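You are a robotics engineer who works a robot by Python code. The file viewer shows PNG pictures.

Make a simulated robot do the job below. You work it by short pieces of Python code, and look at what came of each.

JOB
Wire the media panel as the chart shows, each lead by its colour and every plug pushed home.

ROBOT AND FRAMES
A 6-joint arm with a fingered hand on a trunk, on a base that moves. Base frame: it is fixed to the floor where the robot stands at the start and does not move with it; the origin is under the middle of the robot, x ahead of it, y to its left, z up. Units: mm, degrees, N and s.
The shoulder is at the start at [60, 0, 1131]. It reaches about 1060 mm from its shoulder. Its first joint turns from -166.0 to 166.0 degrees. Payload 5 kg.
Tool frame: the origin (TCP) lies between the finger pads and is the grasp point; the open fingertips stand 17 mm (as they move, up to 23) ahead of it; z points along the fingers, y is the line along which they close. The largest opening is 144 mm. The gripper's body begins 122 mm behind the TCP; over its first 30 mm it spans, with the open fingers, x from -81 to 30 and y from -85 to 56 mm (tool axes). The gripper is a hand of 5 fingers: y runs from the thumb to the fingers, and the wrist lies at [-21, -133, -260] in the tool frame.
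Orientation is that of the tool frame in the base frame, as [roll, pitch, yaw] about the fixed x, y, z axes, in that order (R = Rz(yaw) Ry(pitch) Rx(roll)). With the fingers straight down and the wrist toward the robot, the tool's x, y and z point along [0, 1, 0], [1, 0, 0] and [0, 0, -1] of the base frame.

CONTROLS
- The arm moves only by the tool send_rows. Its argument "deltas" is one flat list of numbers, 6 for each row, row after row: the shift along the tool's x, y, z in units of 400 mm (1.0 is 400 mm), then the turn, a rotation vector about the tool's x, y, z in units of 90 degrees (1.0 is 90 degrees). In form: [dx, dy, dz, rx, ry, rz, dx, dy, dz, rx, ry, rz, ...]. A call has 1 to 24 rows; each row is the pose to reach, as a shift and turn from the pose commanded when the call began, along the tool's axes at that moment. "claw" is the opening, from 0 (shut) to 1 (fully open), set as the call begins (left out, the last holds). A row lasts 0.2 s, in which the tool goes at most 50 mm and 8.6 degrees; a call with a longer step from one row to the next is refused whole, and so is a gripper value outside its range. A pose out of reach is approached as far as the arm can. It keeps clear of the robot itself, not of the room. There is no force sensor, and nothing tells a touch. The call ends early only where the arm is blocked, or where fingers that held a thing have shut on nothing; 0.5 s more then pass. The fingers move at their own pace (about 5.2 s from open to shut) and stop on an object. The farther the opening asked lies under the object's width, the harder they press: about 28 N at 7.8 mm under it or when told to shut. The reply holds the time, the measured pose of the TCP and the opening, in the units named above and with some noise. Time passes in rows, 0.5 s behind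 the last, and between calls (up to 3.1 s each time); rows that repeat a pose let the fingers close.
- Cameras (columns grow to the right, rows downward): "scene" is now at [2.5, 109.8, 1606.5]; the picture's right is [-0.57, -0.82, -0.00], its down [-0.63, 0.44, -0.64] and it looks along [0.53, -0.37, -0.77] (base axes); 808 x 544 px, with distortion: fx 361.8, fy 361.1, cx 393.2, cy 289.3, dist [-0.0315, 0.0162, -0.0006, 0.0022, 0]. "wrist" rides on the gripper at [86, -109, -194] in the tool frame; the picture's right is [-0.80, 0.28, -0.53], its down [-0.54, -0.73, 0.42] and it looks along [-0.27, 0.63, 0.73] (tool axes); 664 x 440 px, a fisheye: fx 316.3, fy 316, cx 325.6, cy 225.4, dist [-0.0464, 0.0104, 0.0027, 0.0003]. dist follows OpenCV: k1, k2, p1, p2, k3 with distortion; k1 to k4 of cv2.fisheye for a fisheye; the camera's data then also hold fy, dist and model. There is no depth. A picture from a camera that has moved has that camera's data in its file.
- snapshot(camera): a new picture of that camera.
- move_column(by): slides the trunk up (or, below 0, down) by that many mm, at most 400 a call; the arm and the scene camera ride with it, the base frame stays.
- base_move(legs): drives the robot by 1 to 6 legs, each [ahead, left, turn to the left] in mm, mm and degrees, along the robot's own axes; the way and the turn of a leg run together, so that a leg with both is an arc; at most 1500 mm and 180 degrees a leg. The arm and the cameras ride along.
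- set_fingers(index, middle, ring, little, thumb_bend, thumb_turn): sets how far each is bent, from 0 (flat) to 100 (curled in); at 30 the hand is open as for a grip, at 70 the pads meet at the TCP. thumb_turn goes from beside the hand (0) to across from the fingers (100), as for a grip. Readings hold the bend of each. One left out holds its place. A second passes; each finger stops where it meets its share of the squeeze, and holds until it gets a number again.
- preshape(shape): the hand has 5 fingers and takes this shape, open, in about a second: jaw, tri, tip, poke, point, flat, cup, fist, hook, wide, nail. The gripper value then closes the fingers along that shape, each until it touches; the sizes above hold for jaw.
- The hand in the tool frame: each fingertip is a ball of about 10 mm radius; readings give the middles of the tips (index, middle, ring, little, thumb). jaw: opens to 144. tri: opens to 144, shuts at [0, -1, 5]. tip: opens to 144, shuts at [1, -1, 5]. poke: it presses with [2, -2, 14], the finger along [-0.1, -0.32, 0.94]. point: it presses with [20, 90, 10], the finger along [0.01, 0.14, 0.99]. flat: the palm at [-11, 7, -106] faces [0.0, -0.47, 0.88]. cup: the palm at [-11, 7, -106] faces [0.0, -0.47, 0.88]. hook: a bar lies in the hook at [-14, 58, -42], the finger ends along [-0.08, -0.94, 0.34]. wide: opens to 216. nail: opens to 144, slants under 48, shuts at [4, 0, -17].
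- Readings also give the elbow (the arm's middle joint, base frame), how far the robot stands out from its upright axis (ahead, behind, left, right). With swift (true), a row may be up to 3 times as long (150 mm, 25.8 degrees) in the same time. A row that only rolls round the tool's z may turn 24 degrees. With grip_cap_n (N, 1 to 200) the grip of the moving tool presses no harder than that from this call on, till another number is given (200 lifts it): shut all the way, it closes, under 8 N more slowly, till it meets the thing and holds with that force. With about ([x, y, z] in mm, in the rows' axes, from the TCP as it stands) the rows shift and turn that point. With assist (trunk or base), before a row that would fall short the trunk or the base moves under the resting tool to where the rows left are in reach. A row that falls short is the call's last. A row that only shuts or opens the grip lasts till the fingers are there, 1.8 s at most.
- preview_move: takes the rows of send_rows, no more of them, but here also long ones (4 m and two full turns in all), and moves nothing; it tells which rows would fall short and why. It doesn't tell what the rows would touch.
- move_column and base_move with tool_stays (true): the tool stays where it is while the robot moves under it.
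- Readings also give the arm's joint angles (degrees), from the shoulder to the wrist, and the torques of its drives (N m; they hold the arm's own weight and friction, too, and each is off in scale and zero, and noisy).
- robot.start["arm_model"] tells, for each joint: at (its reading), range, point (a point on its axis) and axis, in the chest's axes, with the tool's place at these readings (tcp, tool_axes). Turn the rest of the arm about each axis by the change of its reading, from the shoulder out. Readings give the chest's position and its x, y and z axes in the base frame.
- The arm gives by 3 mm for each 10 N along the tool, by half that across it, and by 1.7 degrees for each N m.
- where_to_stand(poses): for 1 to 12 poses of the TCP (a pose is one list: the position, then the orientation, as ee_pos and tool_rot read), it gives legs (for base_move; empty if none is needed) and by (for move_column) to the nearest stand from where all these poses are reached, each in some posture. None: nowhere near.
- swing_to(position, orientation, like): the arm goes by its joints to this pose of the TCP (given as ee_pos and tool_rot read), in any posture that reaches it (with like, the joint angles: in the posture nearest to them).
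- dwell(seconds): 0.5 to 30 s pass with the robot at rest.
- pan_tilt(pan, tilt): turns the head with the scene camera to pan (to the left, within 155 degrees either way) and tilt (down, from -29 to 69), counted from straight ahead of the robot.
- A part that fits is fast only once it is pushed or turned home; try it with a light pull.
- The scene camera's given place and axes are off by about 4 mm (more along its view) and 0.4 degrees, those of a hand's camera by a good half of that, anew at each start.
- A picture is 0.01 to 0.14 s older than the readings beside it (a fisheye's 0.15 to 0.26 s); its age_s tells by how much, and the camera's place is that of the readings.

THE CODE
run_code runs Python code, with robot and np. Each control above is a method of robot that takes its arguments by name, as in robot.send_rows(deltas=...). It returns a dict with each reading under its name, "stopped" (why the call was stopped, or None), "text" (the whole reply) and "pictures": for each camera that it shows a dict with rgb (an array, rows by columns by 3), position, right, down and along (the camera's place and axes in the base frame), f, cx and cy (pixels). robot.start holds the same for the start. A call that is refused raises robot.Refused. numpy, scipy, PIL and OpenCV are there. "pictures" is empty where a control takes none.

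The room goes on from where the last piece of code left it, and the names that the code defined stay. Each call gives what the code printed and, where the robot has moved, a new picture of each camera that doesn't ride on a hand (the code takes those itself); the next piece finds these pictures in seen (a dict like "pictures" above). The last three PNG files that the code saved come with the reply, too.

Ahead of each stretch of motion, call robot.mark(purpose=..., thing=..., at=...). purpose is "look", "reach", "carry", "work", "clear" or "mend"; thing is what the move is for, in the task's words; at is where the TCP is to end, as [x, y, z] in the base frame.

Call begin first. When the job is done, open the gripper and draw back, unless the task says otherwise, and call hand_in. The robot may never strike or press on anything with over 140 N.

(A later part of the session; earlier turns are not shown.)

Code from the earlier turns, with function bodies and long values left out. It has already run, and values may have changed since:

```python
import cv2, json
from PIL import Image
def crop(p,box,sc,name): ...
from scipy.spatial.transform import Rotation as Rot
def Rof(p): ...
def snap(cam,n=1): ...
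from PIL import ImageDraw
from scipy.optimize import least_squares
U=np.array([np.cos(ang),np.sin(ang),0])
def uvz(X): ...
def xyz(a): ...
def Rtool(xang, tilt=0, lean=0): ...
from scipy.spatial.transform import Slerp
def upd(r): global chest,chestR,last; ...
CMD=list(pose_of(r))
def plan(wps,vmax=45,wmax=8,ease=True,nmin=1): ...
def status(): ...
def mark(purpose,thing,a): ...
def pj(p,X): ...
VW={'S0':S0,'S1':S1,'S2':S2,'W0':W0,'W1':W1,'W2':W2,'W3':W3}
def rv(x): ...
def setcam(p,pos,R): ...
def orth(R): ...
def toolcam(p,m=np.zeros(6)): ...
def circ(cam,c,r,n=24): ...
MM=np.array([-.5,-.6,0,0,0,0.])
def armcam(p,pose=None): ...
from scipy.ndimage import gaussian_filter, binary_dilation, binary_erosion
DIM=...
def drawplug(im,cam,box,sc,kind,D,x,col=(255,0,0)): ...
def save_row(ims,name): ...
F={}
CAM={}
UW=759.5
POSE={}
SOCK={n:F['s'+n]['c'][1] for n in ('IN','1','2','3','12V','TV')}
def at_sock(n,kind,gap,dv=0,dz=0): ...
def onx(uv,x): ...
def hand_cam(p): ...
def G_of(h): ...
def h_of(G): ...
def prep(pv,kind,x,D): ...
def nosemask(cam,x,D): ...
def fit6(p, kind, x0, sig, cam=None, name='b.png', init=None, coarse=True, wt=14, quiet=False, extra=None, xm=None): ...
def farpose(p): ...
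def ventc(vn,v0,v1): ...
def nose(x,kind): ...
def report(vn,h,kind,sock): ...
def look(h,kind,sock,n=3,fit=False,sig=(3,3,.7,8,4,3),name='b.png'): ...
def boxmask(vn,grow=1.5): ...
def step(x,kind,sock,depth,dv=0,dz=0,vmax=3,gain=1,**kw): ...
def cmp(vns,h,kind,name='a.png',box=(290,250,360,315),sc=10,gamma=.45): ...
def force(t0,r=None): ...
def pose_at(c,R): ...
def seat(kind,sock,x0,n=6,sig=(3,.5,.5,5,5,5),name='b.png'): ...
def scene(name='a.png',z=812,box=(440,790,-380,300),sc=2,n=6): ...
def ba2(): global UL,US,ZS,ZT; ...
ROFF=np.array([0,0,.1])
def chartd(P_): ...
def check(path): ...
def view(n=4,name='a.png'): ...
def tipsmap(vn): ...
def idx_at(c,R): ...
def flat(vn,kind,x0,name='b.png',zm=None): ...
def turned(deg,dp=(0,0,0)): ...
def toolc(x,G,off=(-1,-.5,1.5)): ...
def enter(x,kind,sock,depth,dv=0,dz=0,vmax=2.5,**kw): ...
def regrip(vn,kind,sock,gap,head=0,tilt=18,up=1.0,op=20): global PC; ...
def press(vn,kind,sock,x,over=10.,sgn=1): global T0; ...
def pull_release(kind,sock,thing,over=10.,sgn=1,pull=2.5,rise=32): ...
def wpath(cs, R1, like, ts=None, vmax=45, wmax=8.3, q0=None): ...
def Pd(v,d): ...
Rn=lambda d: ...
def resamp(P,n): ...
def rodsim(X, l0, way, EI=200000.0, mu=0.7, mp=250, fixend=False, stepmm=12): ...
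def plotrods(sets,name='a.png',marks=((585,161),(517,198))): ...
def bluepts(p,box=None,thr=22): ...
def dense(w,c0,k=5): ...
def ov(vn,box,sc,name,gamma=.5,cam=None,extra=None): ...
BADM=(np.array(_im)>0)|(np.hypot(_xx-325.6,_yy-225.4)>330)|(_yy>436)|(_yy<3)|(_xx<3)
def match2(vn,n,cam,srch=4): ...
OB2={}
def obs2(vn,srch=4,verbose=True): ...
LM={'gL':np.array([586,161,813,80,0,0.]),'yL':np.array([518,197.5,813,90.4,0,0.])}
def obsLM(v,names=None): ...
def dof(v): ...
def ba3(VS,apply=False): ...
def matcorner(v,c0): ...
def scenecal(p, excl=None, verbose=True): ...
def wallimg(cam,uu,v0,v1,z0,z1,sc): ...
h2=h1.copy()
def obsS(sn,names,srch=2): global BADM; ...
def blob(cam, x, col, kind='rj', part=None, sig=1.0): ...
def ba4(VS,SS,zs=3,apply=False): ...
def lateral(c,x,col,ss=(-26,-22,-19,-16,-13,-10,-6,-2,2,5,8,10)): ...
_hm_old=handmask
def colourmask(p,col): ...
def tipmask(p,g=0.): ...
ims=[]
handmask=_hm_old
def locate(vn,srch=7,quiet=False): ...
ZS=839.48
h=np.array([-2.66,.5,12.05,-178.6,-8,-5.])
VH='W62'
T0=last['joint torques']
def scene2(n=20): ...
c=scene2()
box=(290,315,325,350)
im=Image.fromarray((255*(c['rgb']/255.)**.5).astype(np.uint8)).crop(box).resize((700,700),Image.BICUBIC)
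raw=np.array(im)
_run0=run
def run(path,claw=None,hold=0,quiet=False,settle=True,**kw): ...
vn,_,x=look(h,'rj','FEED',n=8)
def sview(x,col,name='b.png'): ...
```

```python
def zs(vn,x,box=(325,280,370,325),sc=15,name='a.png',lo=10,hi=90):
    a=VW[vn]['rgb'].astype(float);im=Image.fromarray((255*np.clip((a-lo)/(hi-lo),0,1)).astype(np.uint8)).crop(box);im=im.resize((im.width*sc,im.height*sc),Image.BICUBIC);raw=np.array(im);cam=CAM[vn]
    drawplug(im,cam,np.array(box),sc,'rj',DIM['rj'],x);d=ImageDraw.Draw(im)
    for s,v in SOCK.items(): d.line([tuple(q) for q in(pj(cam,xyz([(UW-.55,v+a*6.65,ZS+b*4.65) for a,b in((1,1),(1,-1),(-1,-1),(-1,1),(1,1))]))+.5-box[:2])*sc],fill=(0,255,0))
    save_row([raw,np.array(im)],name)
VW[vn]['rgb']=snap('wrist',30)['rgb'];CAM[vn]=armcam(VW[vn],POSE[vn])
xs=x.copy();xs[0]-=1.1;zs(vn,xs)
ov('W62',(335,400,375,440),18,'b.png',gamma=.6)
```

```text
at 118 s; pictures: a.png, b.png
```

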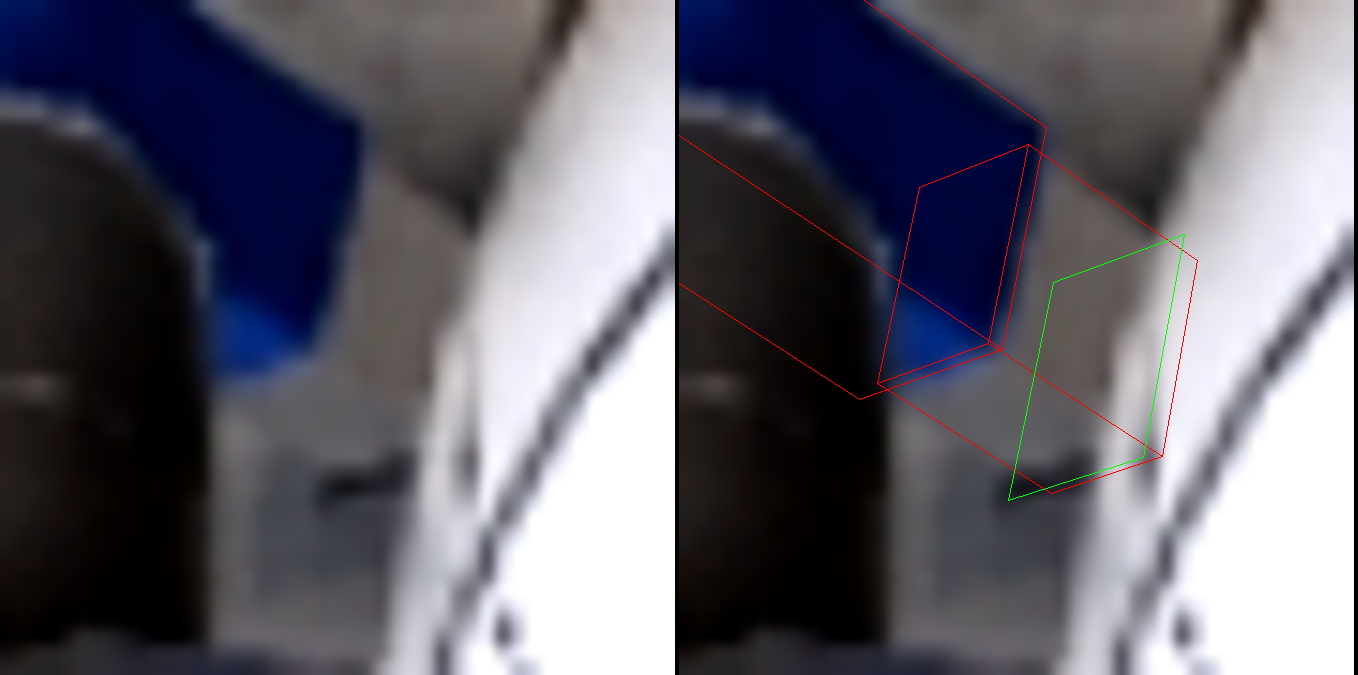

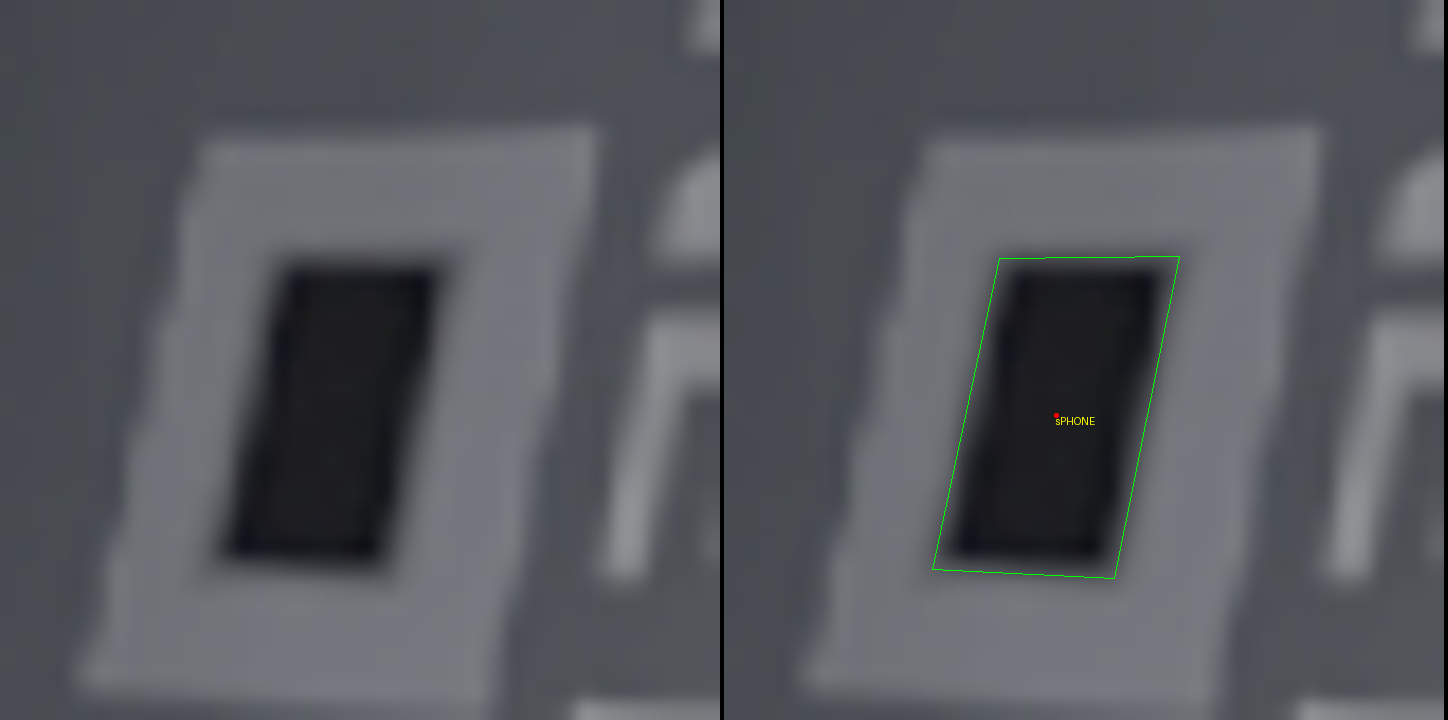

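```python
np.set_printoptions(linewidth=220)
g=VW[vn]['rgb'].mean(2);print(np.arange(340,357));
for y in range(304,320): print(y,g[y,340:357].round(0).astype(int))
im=wallimg({**CAM[vn],'rgb':(255*np.clip((VW[vn]['rgb']-8.)/60,0,1)**(1/.6)).astype(np.uint8)},UW-.55,SOCK['FEED']-15,SOCK['FEED']+15,ZS-12,ZS+12,30);im=Image.fromarray(im);d=ImageDraw.Draw(im);d.rectangle([(15-6.4)*30,(12-4.3)*30,(15+6.4)*30,(12+4.3)*30],outline=(0,255,0))
im2=Image.fromarray(wallimg(CAM['W62'],UW-.55,SOCK['PHONE']-15,SOCK['PHONE']+15,ZS-12,ZS+12,30));d=ImageDraw.Draw(im2);d.rectangle([(15-6.4)*30,(12-4.3)*30,(15+6.4)*30,(12+4.3)*30],outline=(0,255,0));save_row([np.array(im),np.array(im2)],'a.png')
```

```text
[340 341 342 343 344 345 346 347 348 349 350 351 352 353 354 355 356]
304 [28 28 31 37 41 42 41 40 38 37 38 39 38 38 63 73 70]
305 [34 38 39 41 41 41 40 40 40 38 38 38 38 38 66 75 69]
306 [37 38 39 41 41 40 40 40 40 39 39 39 41 46 69 73 67]
307 [41 40 39 40 40 40 39 39 40 39 39 39 42 52 71 71 64]
308 [45 44 40 40 40 40 40 39 40 39 38 38 43 57 73 68 60]
309 [44 45 42 39 38 40 41 40 41 40 38 38 44 63 75 63 53]
310 [42 42 39 36 35 37 39 40 41 40 33 28 36 63 74 56 44]
311 [41 41 37 34 33 34 32 28 27 27 24 23 35 68 75 57 47]
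312 [39 40 36 33 33 33 24 18 17 20 22 25 41 71 75 62 57]
313 [38 38 34 32 33 32 24 24 27 30 30 35 48 71 75 69 67]
314 [37 37 33 33 33 33 29 29 29 29 30 36 49 69 75 76 76]
315 [38 37 34 34 34 34 31 30 30 30 30 38 52 68 74 79 74]
316 [38 38 34 34 34 33 32 31 31 30 30 42 56 67 73 79 70]
317 [38 37 34 33 33 33 31 31 31 31 31 46 59 67 72 75 64]
318 [38 38 34 34 35 34 33 33 35 35 34 49 62 67 70 64 54]
319 [38 38 35 36 37 37 36 36 36 36 35 54 66 70 73 53 49]
at 118 s; pictures: a.png
```

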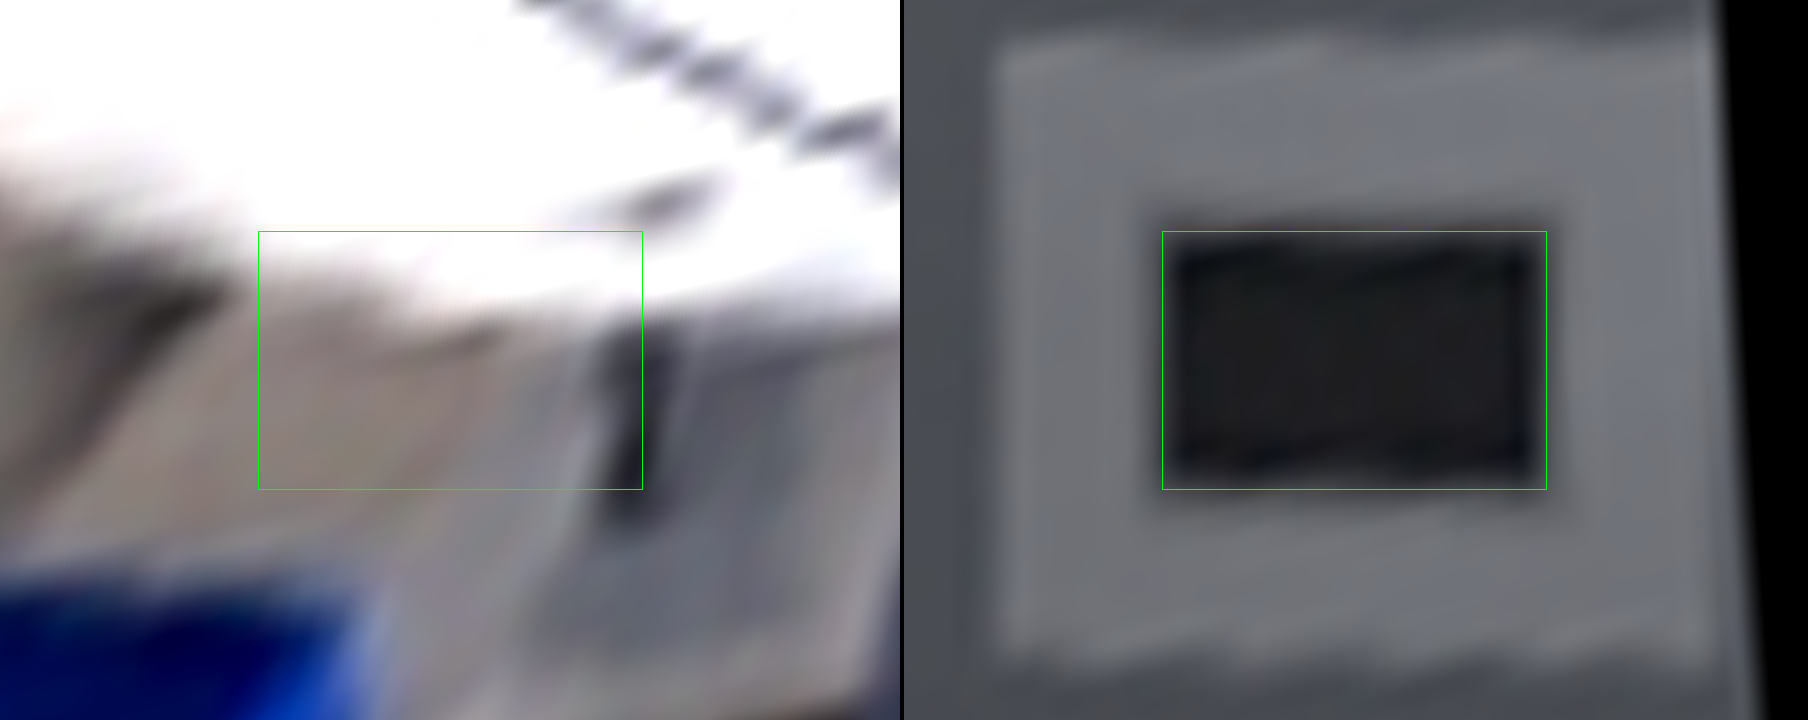

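```python
run([(CMD[0]+xyz((1.5,-.5,.2)),CMD[1]),(CMD[0]+xyz((4,-.5,.2)),CMD[1])]);print('F',force(T0))
vn,_,x=look(h,'rj','FEED',n=16);cmp([VH,vn],h,'rj');xs=x.copy();zs(vn,xs,name='b.png')
```

```text
t 118.5 uvz [739.4 212.5 828.1] err [-0.5  2.6 -1.8] rot err [-0.21  0.03 -0.08] grip 9.8 tips [3.4, 14.7, -16.0] [3.8, -15.4, -17.3]
   q [-7.8, 46.4, 0.0, 90.0, -103.7, -54.7, 65.4] tq [0.26, -35.28, 0.26, -17.86, 2.19, 1.31, -0.33]
F [ 7.18  0.77 -1.52]
W65 cam-implied TCP - cmd [-0.6  2.7 -3.3] rot [-0.29 -0.13  0.15]
W65 map pos [737.99 210.07 827.44] -cmd [-1.9   0.16 -2.51] -read [-1.36 -2.39 -0.66  0.16 -0.07  0.38] sd [0.18 0.11 0.17] n 6 med 0.02 []
  nose: depth 3.98 dv 0.08 dz 0.39 ang [0.49 0.52 0.1 ]
at 119 s; pictures: scene, a.png, b.png
```

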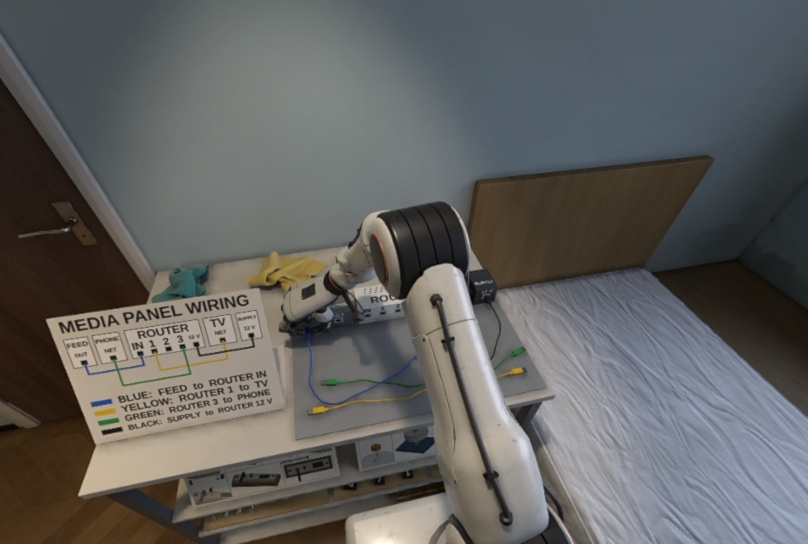

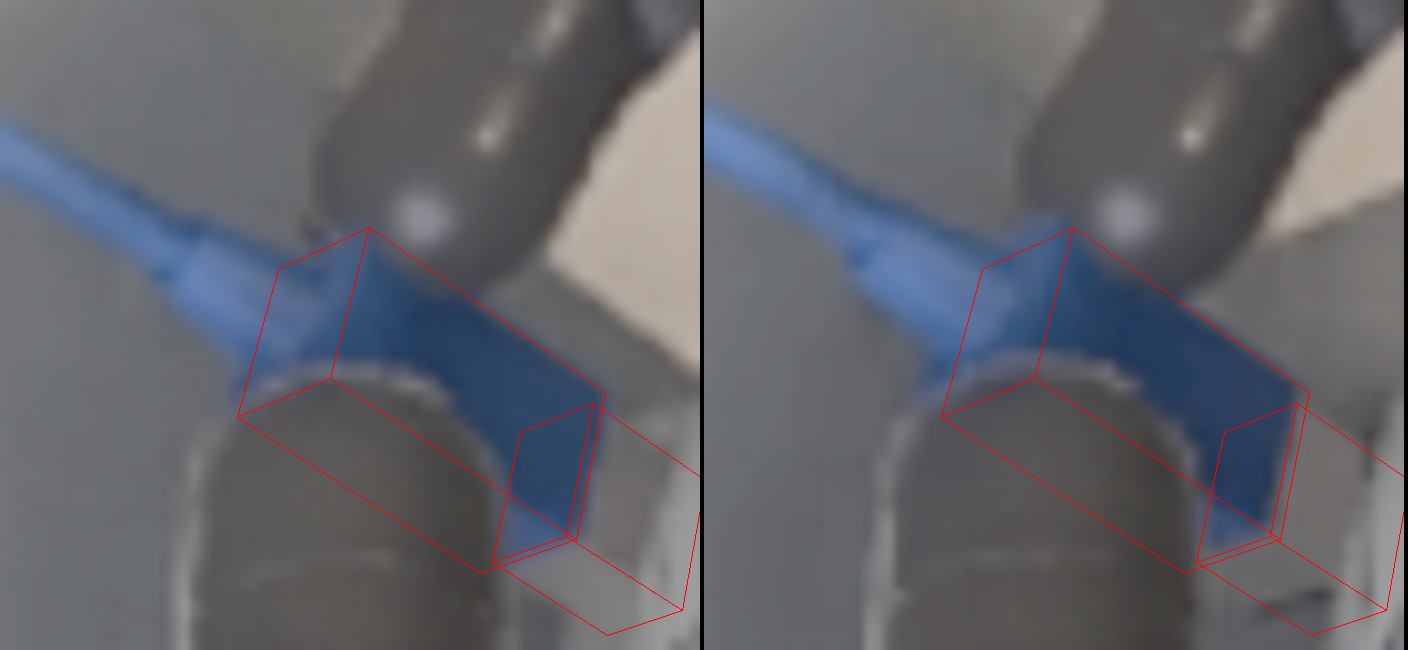

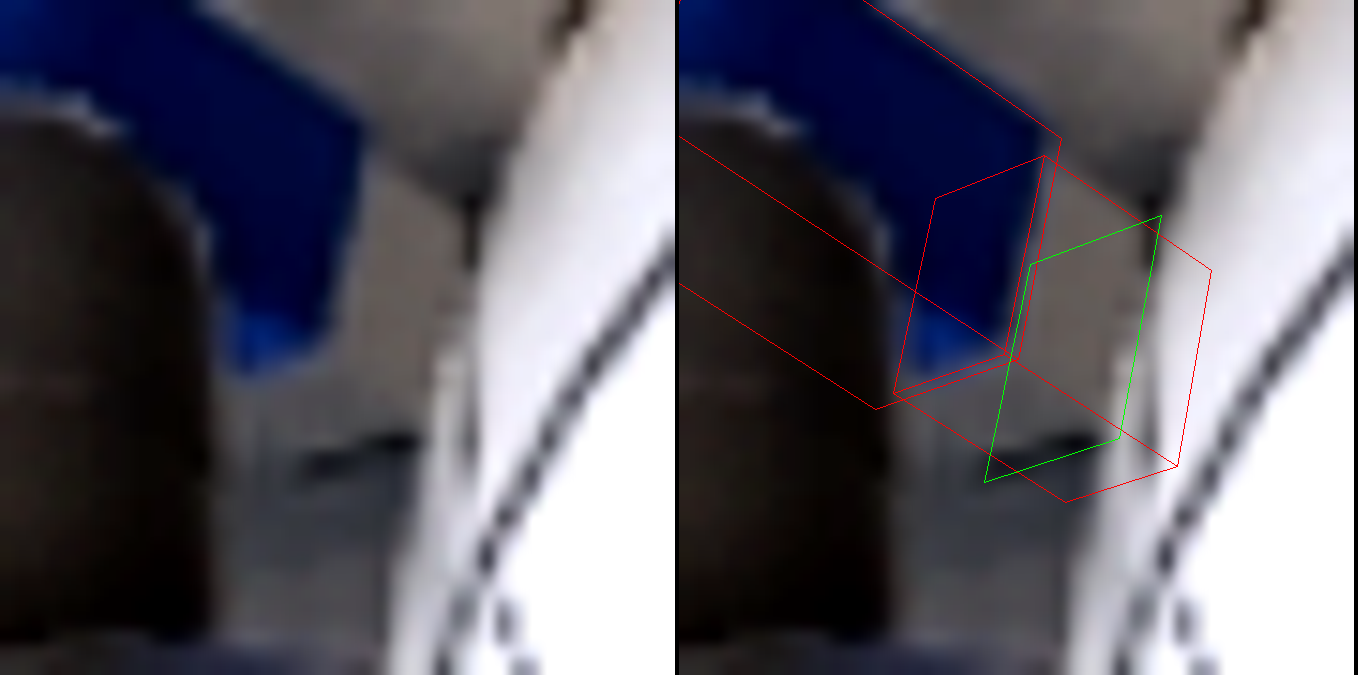

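```python
run=_run0
r=robot.dwell(seconds=.5);upd(r);status();print('F',force(T0),last['fingertips'])
vn,_,x=look(h,'rj','FEED',n=16);cmp([VH,vn],h,'rj',box=(290,230,380,315),sc=8);xs=x.copy();zs(vn,xs,name='b.png')
```

```text
t 119.0 uvz [739.4 212.5 828.1] err [-0.5  2.6 -1.8] rot err [-0.21 -0.07 -0.08] grip 9.8 tips [3.4, 14.7, -16.0] [3.8, -15.4, -17.3]
   q [-7.8, 46.4, 0.0, 90.0, -103.6, -54.6, 65.2] tq [0.61, -35.53, 0.14, -17.67, 2.07, 1.26, -0.32]
F [ 6.66 -0.04 -0.98] [[3.4, 14.7, -16.0], [-12.1, -3.8, -83.0], [-35.2, -6.7, -92.8], [-51.9, -8.1, -99.7], [3.8, -15.4, -17.3]]
W66 cam-implied TCP - cmd [-0.6  2.7 -3.4] rot [-0.27 -0.22  0.16]
W66 map pos [739.03 210.31 827.67] -cmd [-0.86  0.39 -2.27] -read [-0.32 -2.16 -0.43  0.1  -0.09  0.42] sd [0.18 0.1  0.17] n 6 med 0.02 []
  nose: depth 5.00 dv 0.34 dz 0.68 ang [0.52 0.65 0.04]
at 119 s; pictures: scene, a.png, b.png
```

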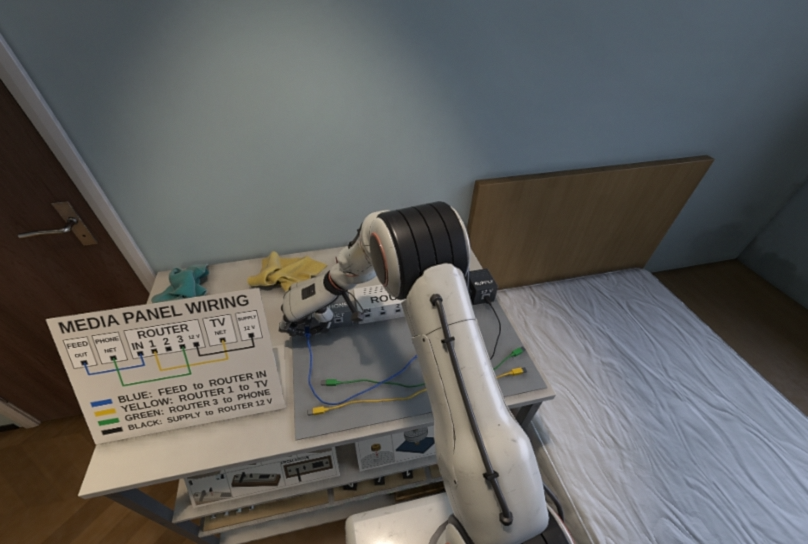

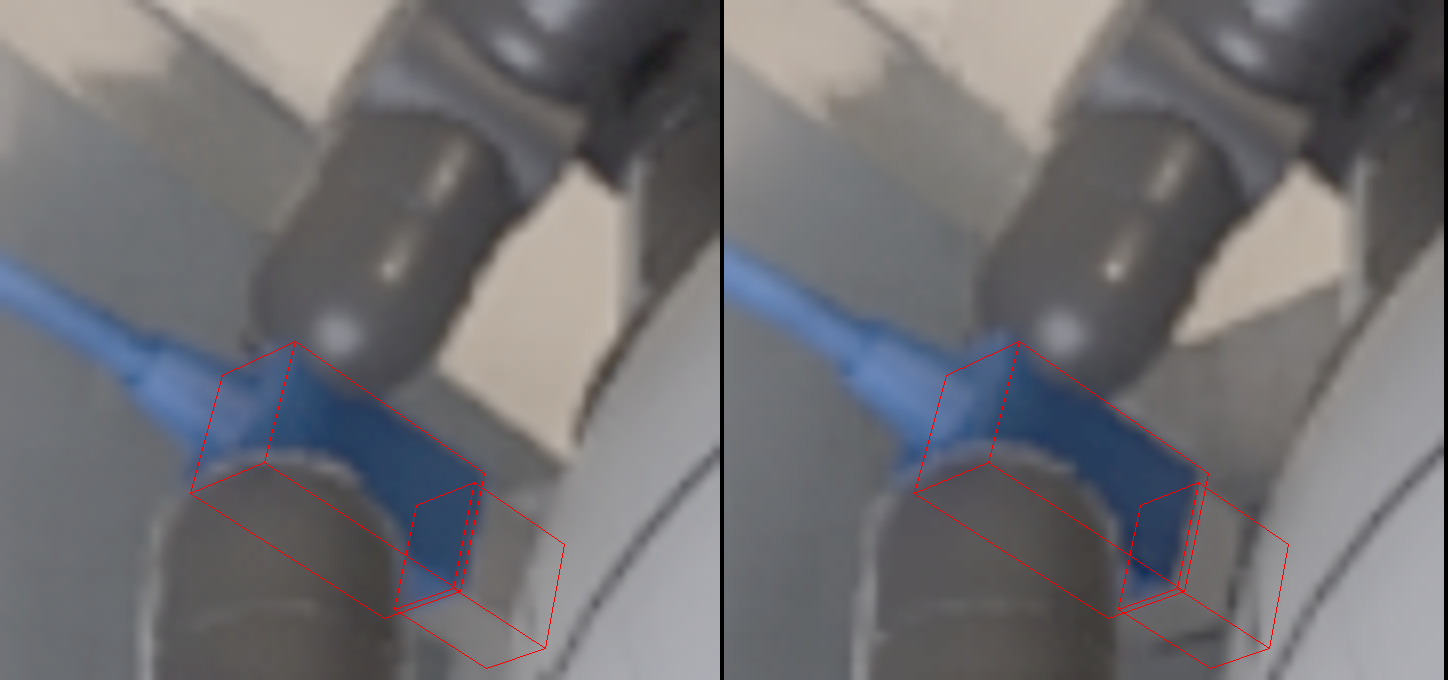

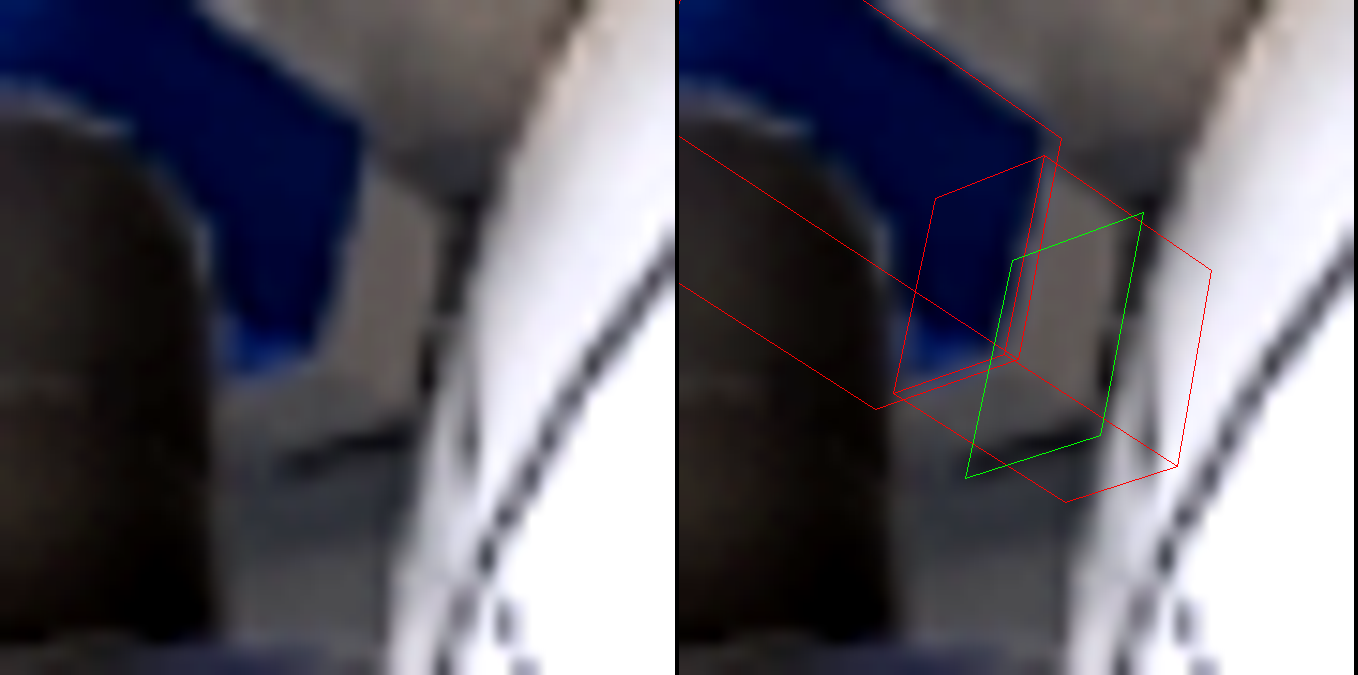

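```python
run([(CMD[0]+xyz((2.5,-.6,.4)),CMD[1]),(CMD[0]+xyz((5,-.8,.5)),CMD[1])],hold=2);print('F',force(T0),last['fingertips'])
vn,_,x=look(h,'rj','FEED',n=16);cmp([VH,vn],h,'rj',box=(290,230,380,315),sc=8);xs=x.copy();zs(vn,xs,name='b.png')
```

```text
t 119.9 uvz [739.  211.7 827.2] err [-5.9  2.6 -3.2] rot err [-0.42 -0.36  0.49] grip 9.9 tips [3.4, 14.7, -16.0] [3.8, -15.4, -17.3]
   q [-7.7, 46.7, 0.0, 89.5, -103.8, -55.0, 65.0] tq [3.96, -37.45, 0.32, -21.85, 2.71, 3.55, -0.47]
F [15.96 -1.68 -1.91] [[3.4, 14.7, -16.0], [-12.1, -3.8, -83.0], [-35.2, -6.7, -92.8], [-51.9, -8.1, -99.7], [3.8, -15.4, -17.3]]
W67 cam-implied TCP - cmd [-3.1  3.3 -3.6] rot [-0.42 -0.53  0.75]
W67 map pos [740.02 209.82 827.67] -cmd [-4.88  0.7  -2.77] -read [ 1.03 -1.89  0.47  0.17  0.    0.39] sd [0.18 0.11 0.19] n 6 med 0.04 ['pvl']
  nose: depth 5.95 dv 0.12 dz 0.78 ang [ 1.06  0.85 -0.1 ]
at 120 s; pictures: scene, a.png, b.png
```

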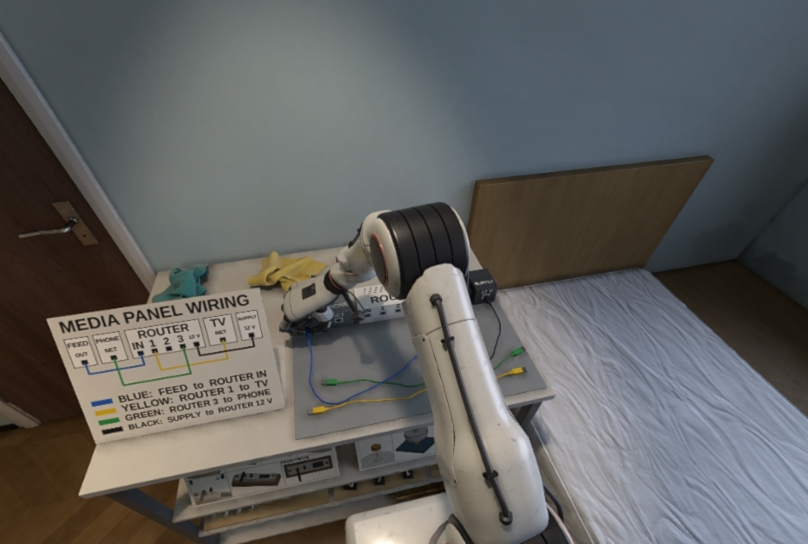

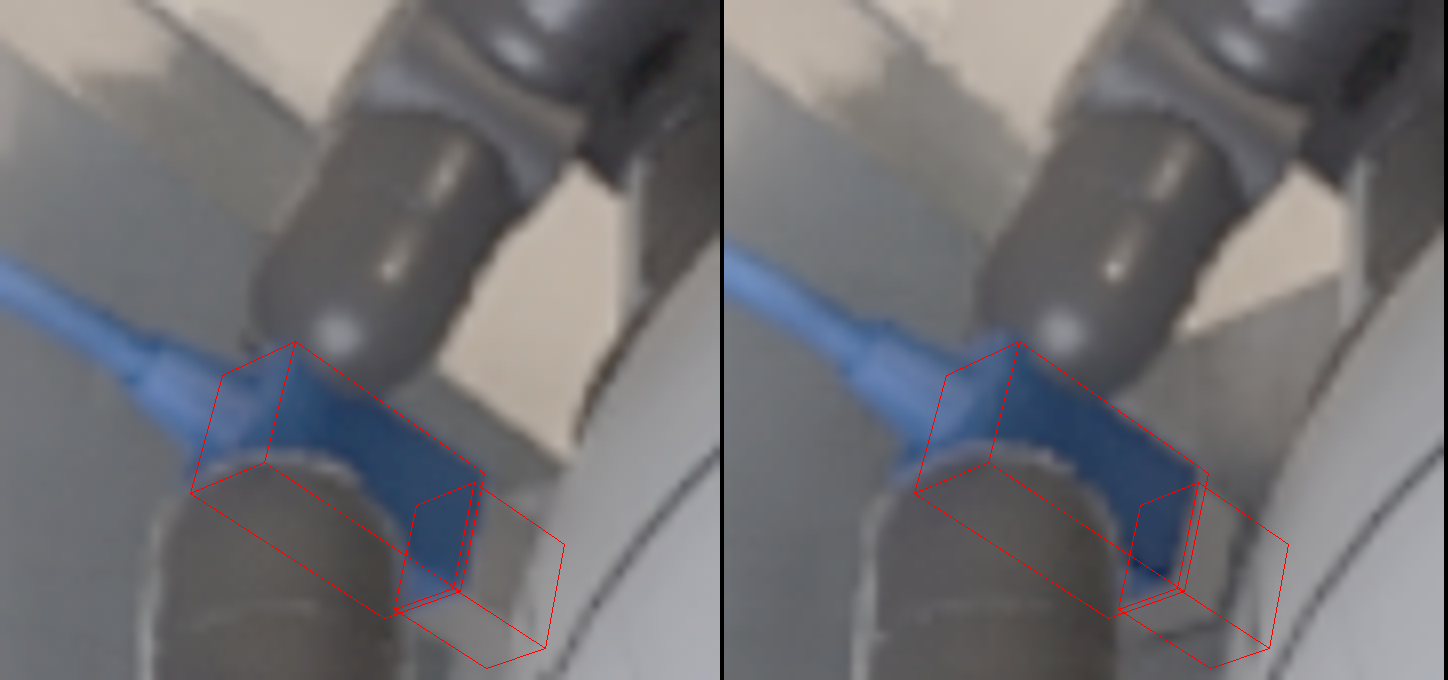

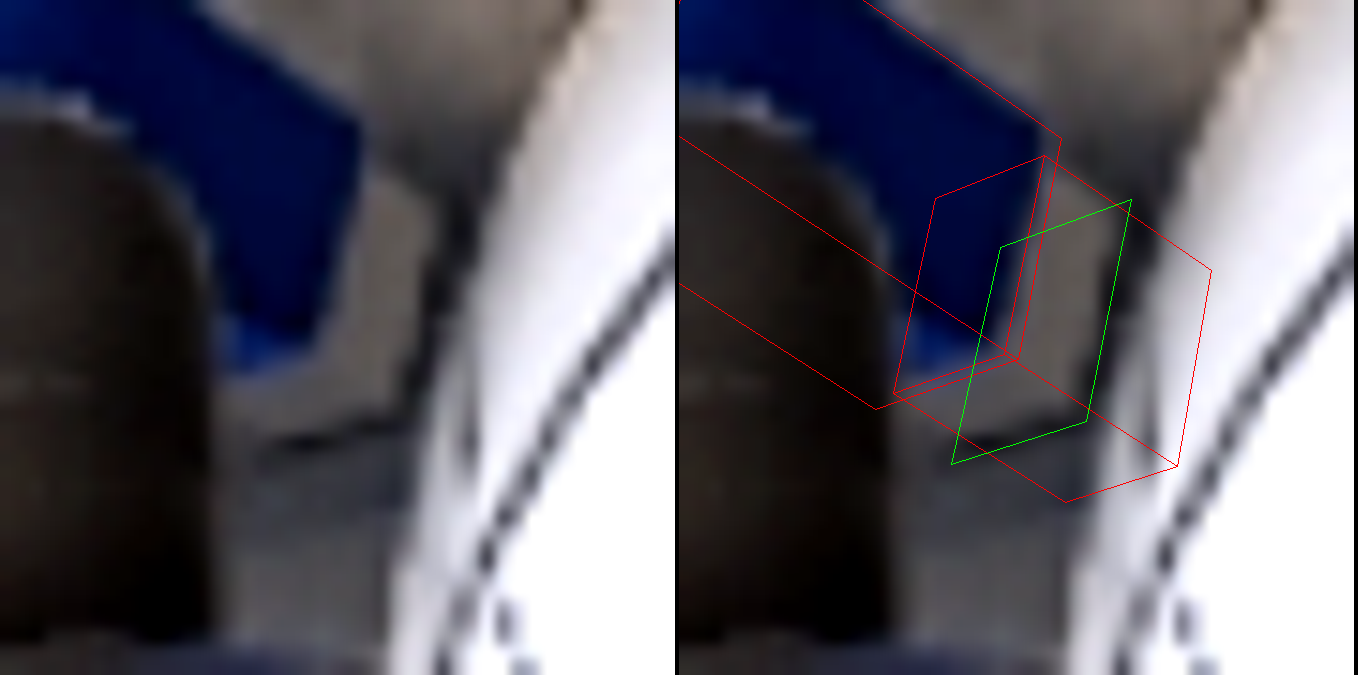

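```python
PC=np.array([4.,-.5,-16.5]);c0=uvz(CMD[0]+CMD[1]@PC);R_0=CMD[1].copy();RV=lambda d:rv(xyz((0,-d,0)))@R_0
path=[pose_at(c0+np.array(d),RV(a)) for d,a in[((-4,.4,0),4),((-3.5,.4,0),9),((-1,.3,0),14),((2,.2,0),16),((4.5,0,0),16)]]
print(uvz(path[-1][1][:,2]));
if check(path)<1:
    run(path,hold=2);print('F',force(T0),last['fingertips'])
    vn,x=seat('rj','FEED',at_sock('FEED','rj',-10),n=12,sig=(3,.5,.5,4,4,3));zs(vn,x,name='a.png');cmp([VH,vn],h,'rj',box=(290,230,380,315),sc=8,name='c.png')
```

```text
[ 0.41  0.09 -0.91]
rows 5 end q [ -8.  42.   0. 101. -85. -45.  31.] err 0.0 max dq 11.4 min |q6| 45 chart clearance arm/cam/hand [120. 171.  74.]
t 121.4 uvz [753.3 210.  831.1] err [-0.1  0.9 -1.7] rot err [-0.54  0.03 -0.03] grip 10.1 tips [3.4, 14.7, -16.0] [3.8, -15.4, -17.3]
   q [-8.5, 41.6, 0.0, 101.4, -84.9, -44.0, 31.5] tq [1.31, -32.67, 0.22, -16.27, 1.7, 0.45, -0.25]
F [ 3.63 -1.9  -1.85] [[3.4, 14.7, -16.0], [-12.1, -3.8, -83.0], [-35.2, -6.7, -92.8], [-51.9, -8.1, -99.7], [3.8, -15.4, -17.3]]
W68 cam-implied TCP - cmd [ 0.4  0.8 -1.7] rot [-0.55 -0.12  0.12]
W68 map pos [753.25 208.72 830.97] -cmd [-0.2  -0.39 -1.85] -read [-0.08 -1.31 -0.13  0.05 -0.02  0.28] sd [0.42 0.11 0.29] n 5 med 0.03 []
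fit [744.11 208.35 839.37   0.52  -0.82  -1.05] sd [0.64 0.39 0.38 1.88 1.63 2.56] rms 2.41
  GAP 3.24
tips in plug frame [[-0.7, 13.7, 6.2], [-1.5, -16.4, 4.1]]
at 121 s; pictures: scene, b.png, a.png, c.png
```

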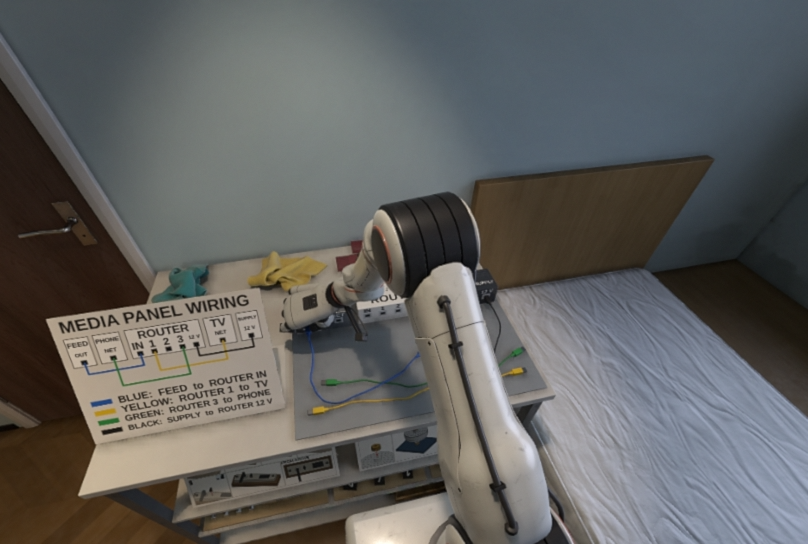

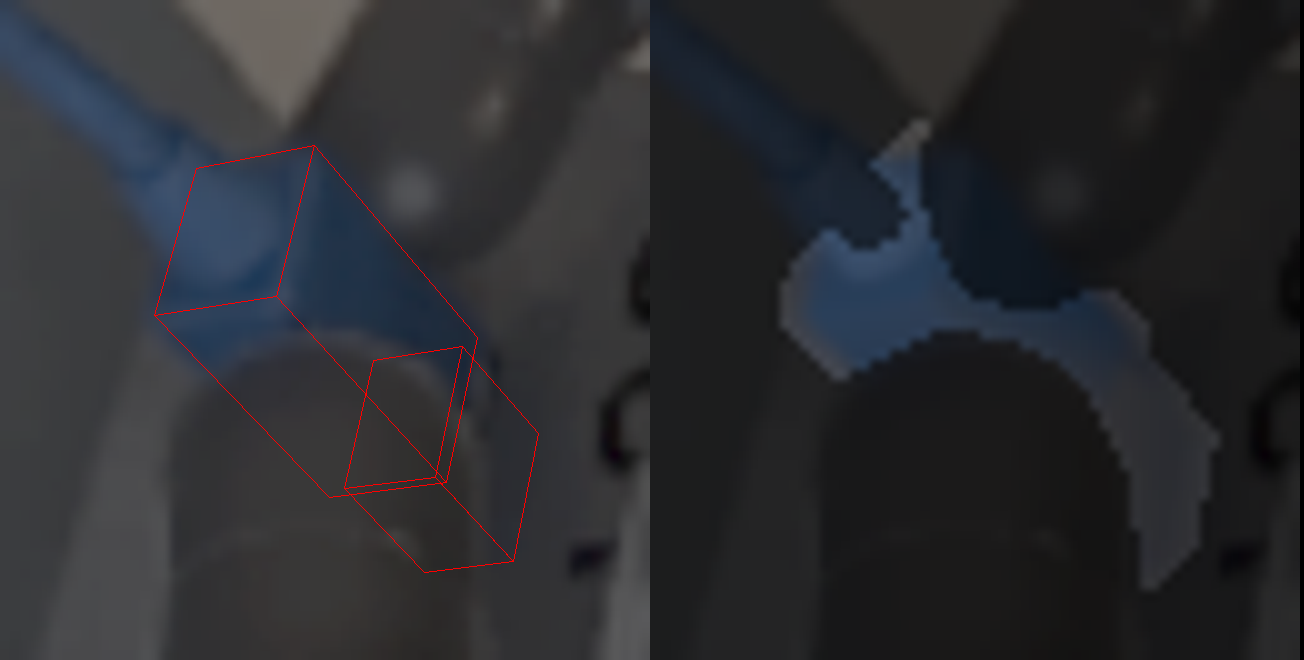

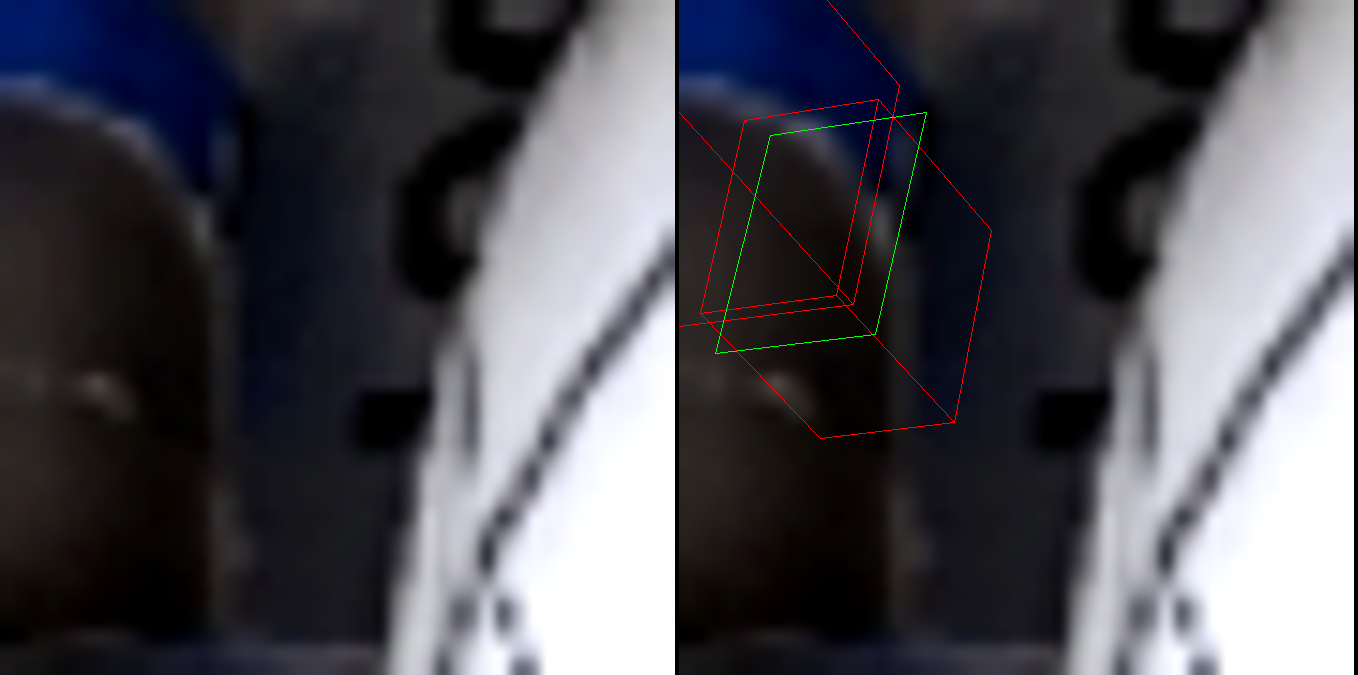

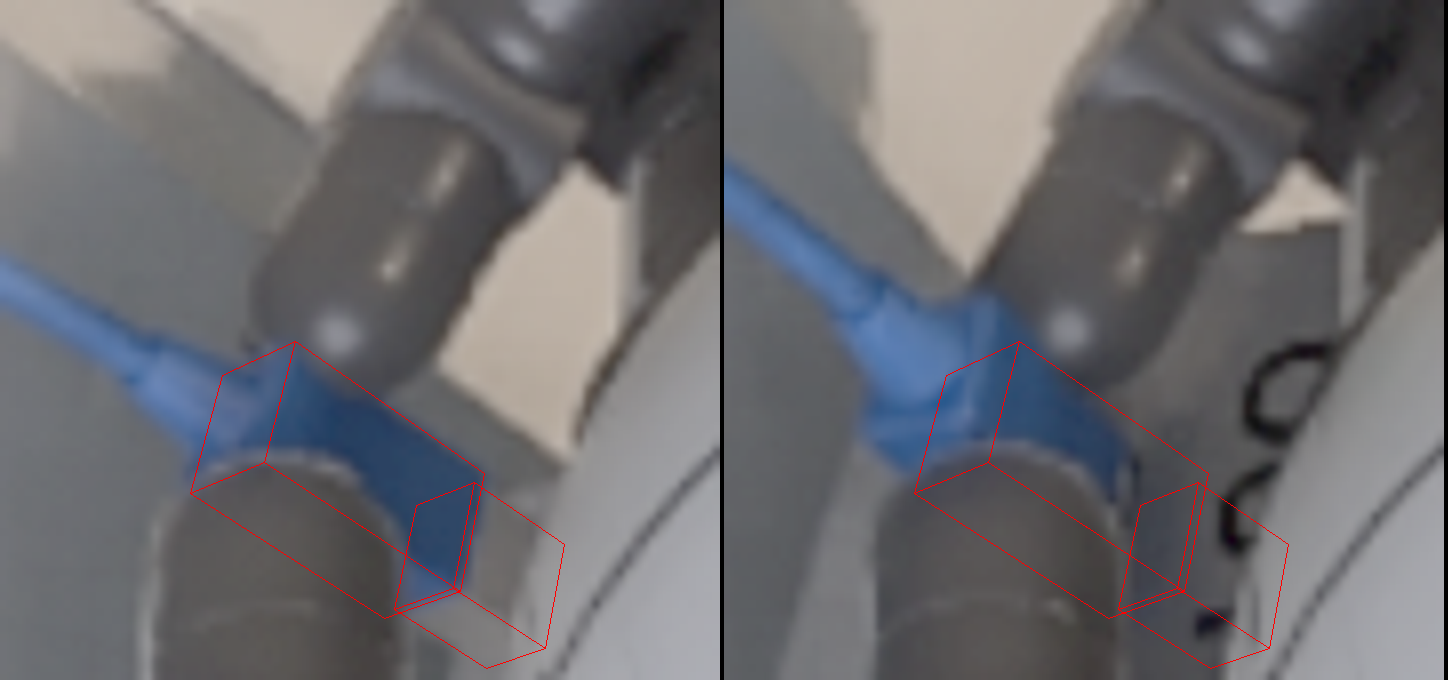

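```python
def regrip2(vn,x,sock,head,tilt,lean=2,offu=.8,op=19,back=8):
    global PC
    PC=np.array([4.0,-1.,-17.3]);D=DIM['rj'];pm,Rm=POSE[vn];tp,tR=pose_at((x[0]-D['L']/2-back,SOCK[sock],ZS+.7),Rtool(head,tilt,lean))
    off=uvz(VW[vn]['cmd'][0]-pm);relax=-(off[0]+offu)*U;off[0]=-offu
    p0=(CMD[0]+relax,CMD[1]);save=CMD[0].copy();CMD[0]=p0[0];path=plan([(tp+xyz(off),tR@Rm.T@VW[vn]['cmd'][1])],vmax=7,wmax=6,ease=False);CMD[0]=save
    run([p0,p0]+path,claw=op/144,hold=1)
    return seat('rj',sock,x,n=10,sig=(3,.5,.7,4,5,3))
mark('work','blue lead, left plug: press home in FEED',CMD[0]-14*U)
vn,x=regrip2(vn,x,'FEED',180,-22);crop(VW[vn],(0,0,664,440),2,'a.png');zs(vn,x,box=(320,270,380,330),sc=12,name='c.png')
```

```text
t 123.9 uvz [735.2 211.7 825.6] err [ 1.8  1.2 -1.9] rot err [-0.17 -0.09 -0.2 ] grip 19.1 tips [4.0, 19.9, -16.0] [2.4, -21.1, -17.6]
   q [-10.2, 40.0, 0.0, 103.3, -89.2, -40.5, 35.2] tq [-1.0, -31.35, 0.32, -14.43, 1.06, -0.85, 0.07]
W69 cam-implied TCP - cmd [ 2.8  2.1 -1.7] rot [-0.32 -0.32 -0.08]
W69 map pos [735.52 210.59 826.29] -cmd [ 2.16  0.14 -1.23] -read [ 0.33 -1.06  0.69 -0.07 -0.09  0.29] sd [0.46 0.11 0.34] n 5 med 0.01 []
fit [744.38 208.4  839.59   2.29   1.46  -1.57] sd [0.64 0.38 0.49 1.36 2.03 2.05] rms 1.95
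  GAP 2.97
tips in plug frame [[-17.7, 22.3, 1.8], [-18.5, -18.8, 1.2]]
at 124 s; pictures: scene, b.png, a.png, c.png
```

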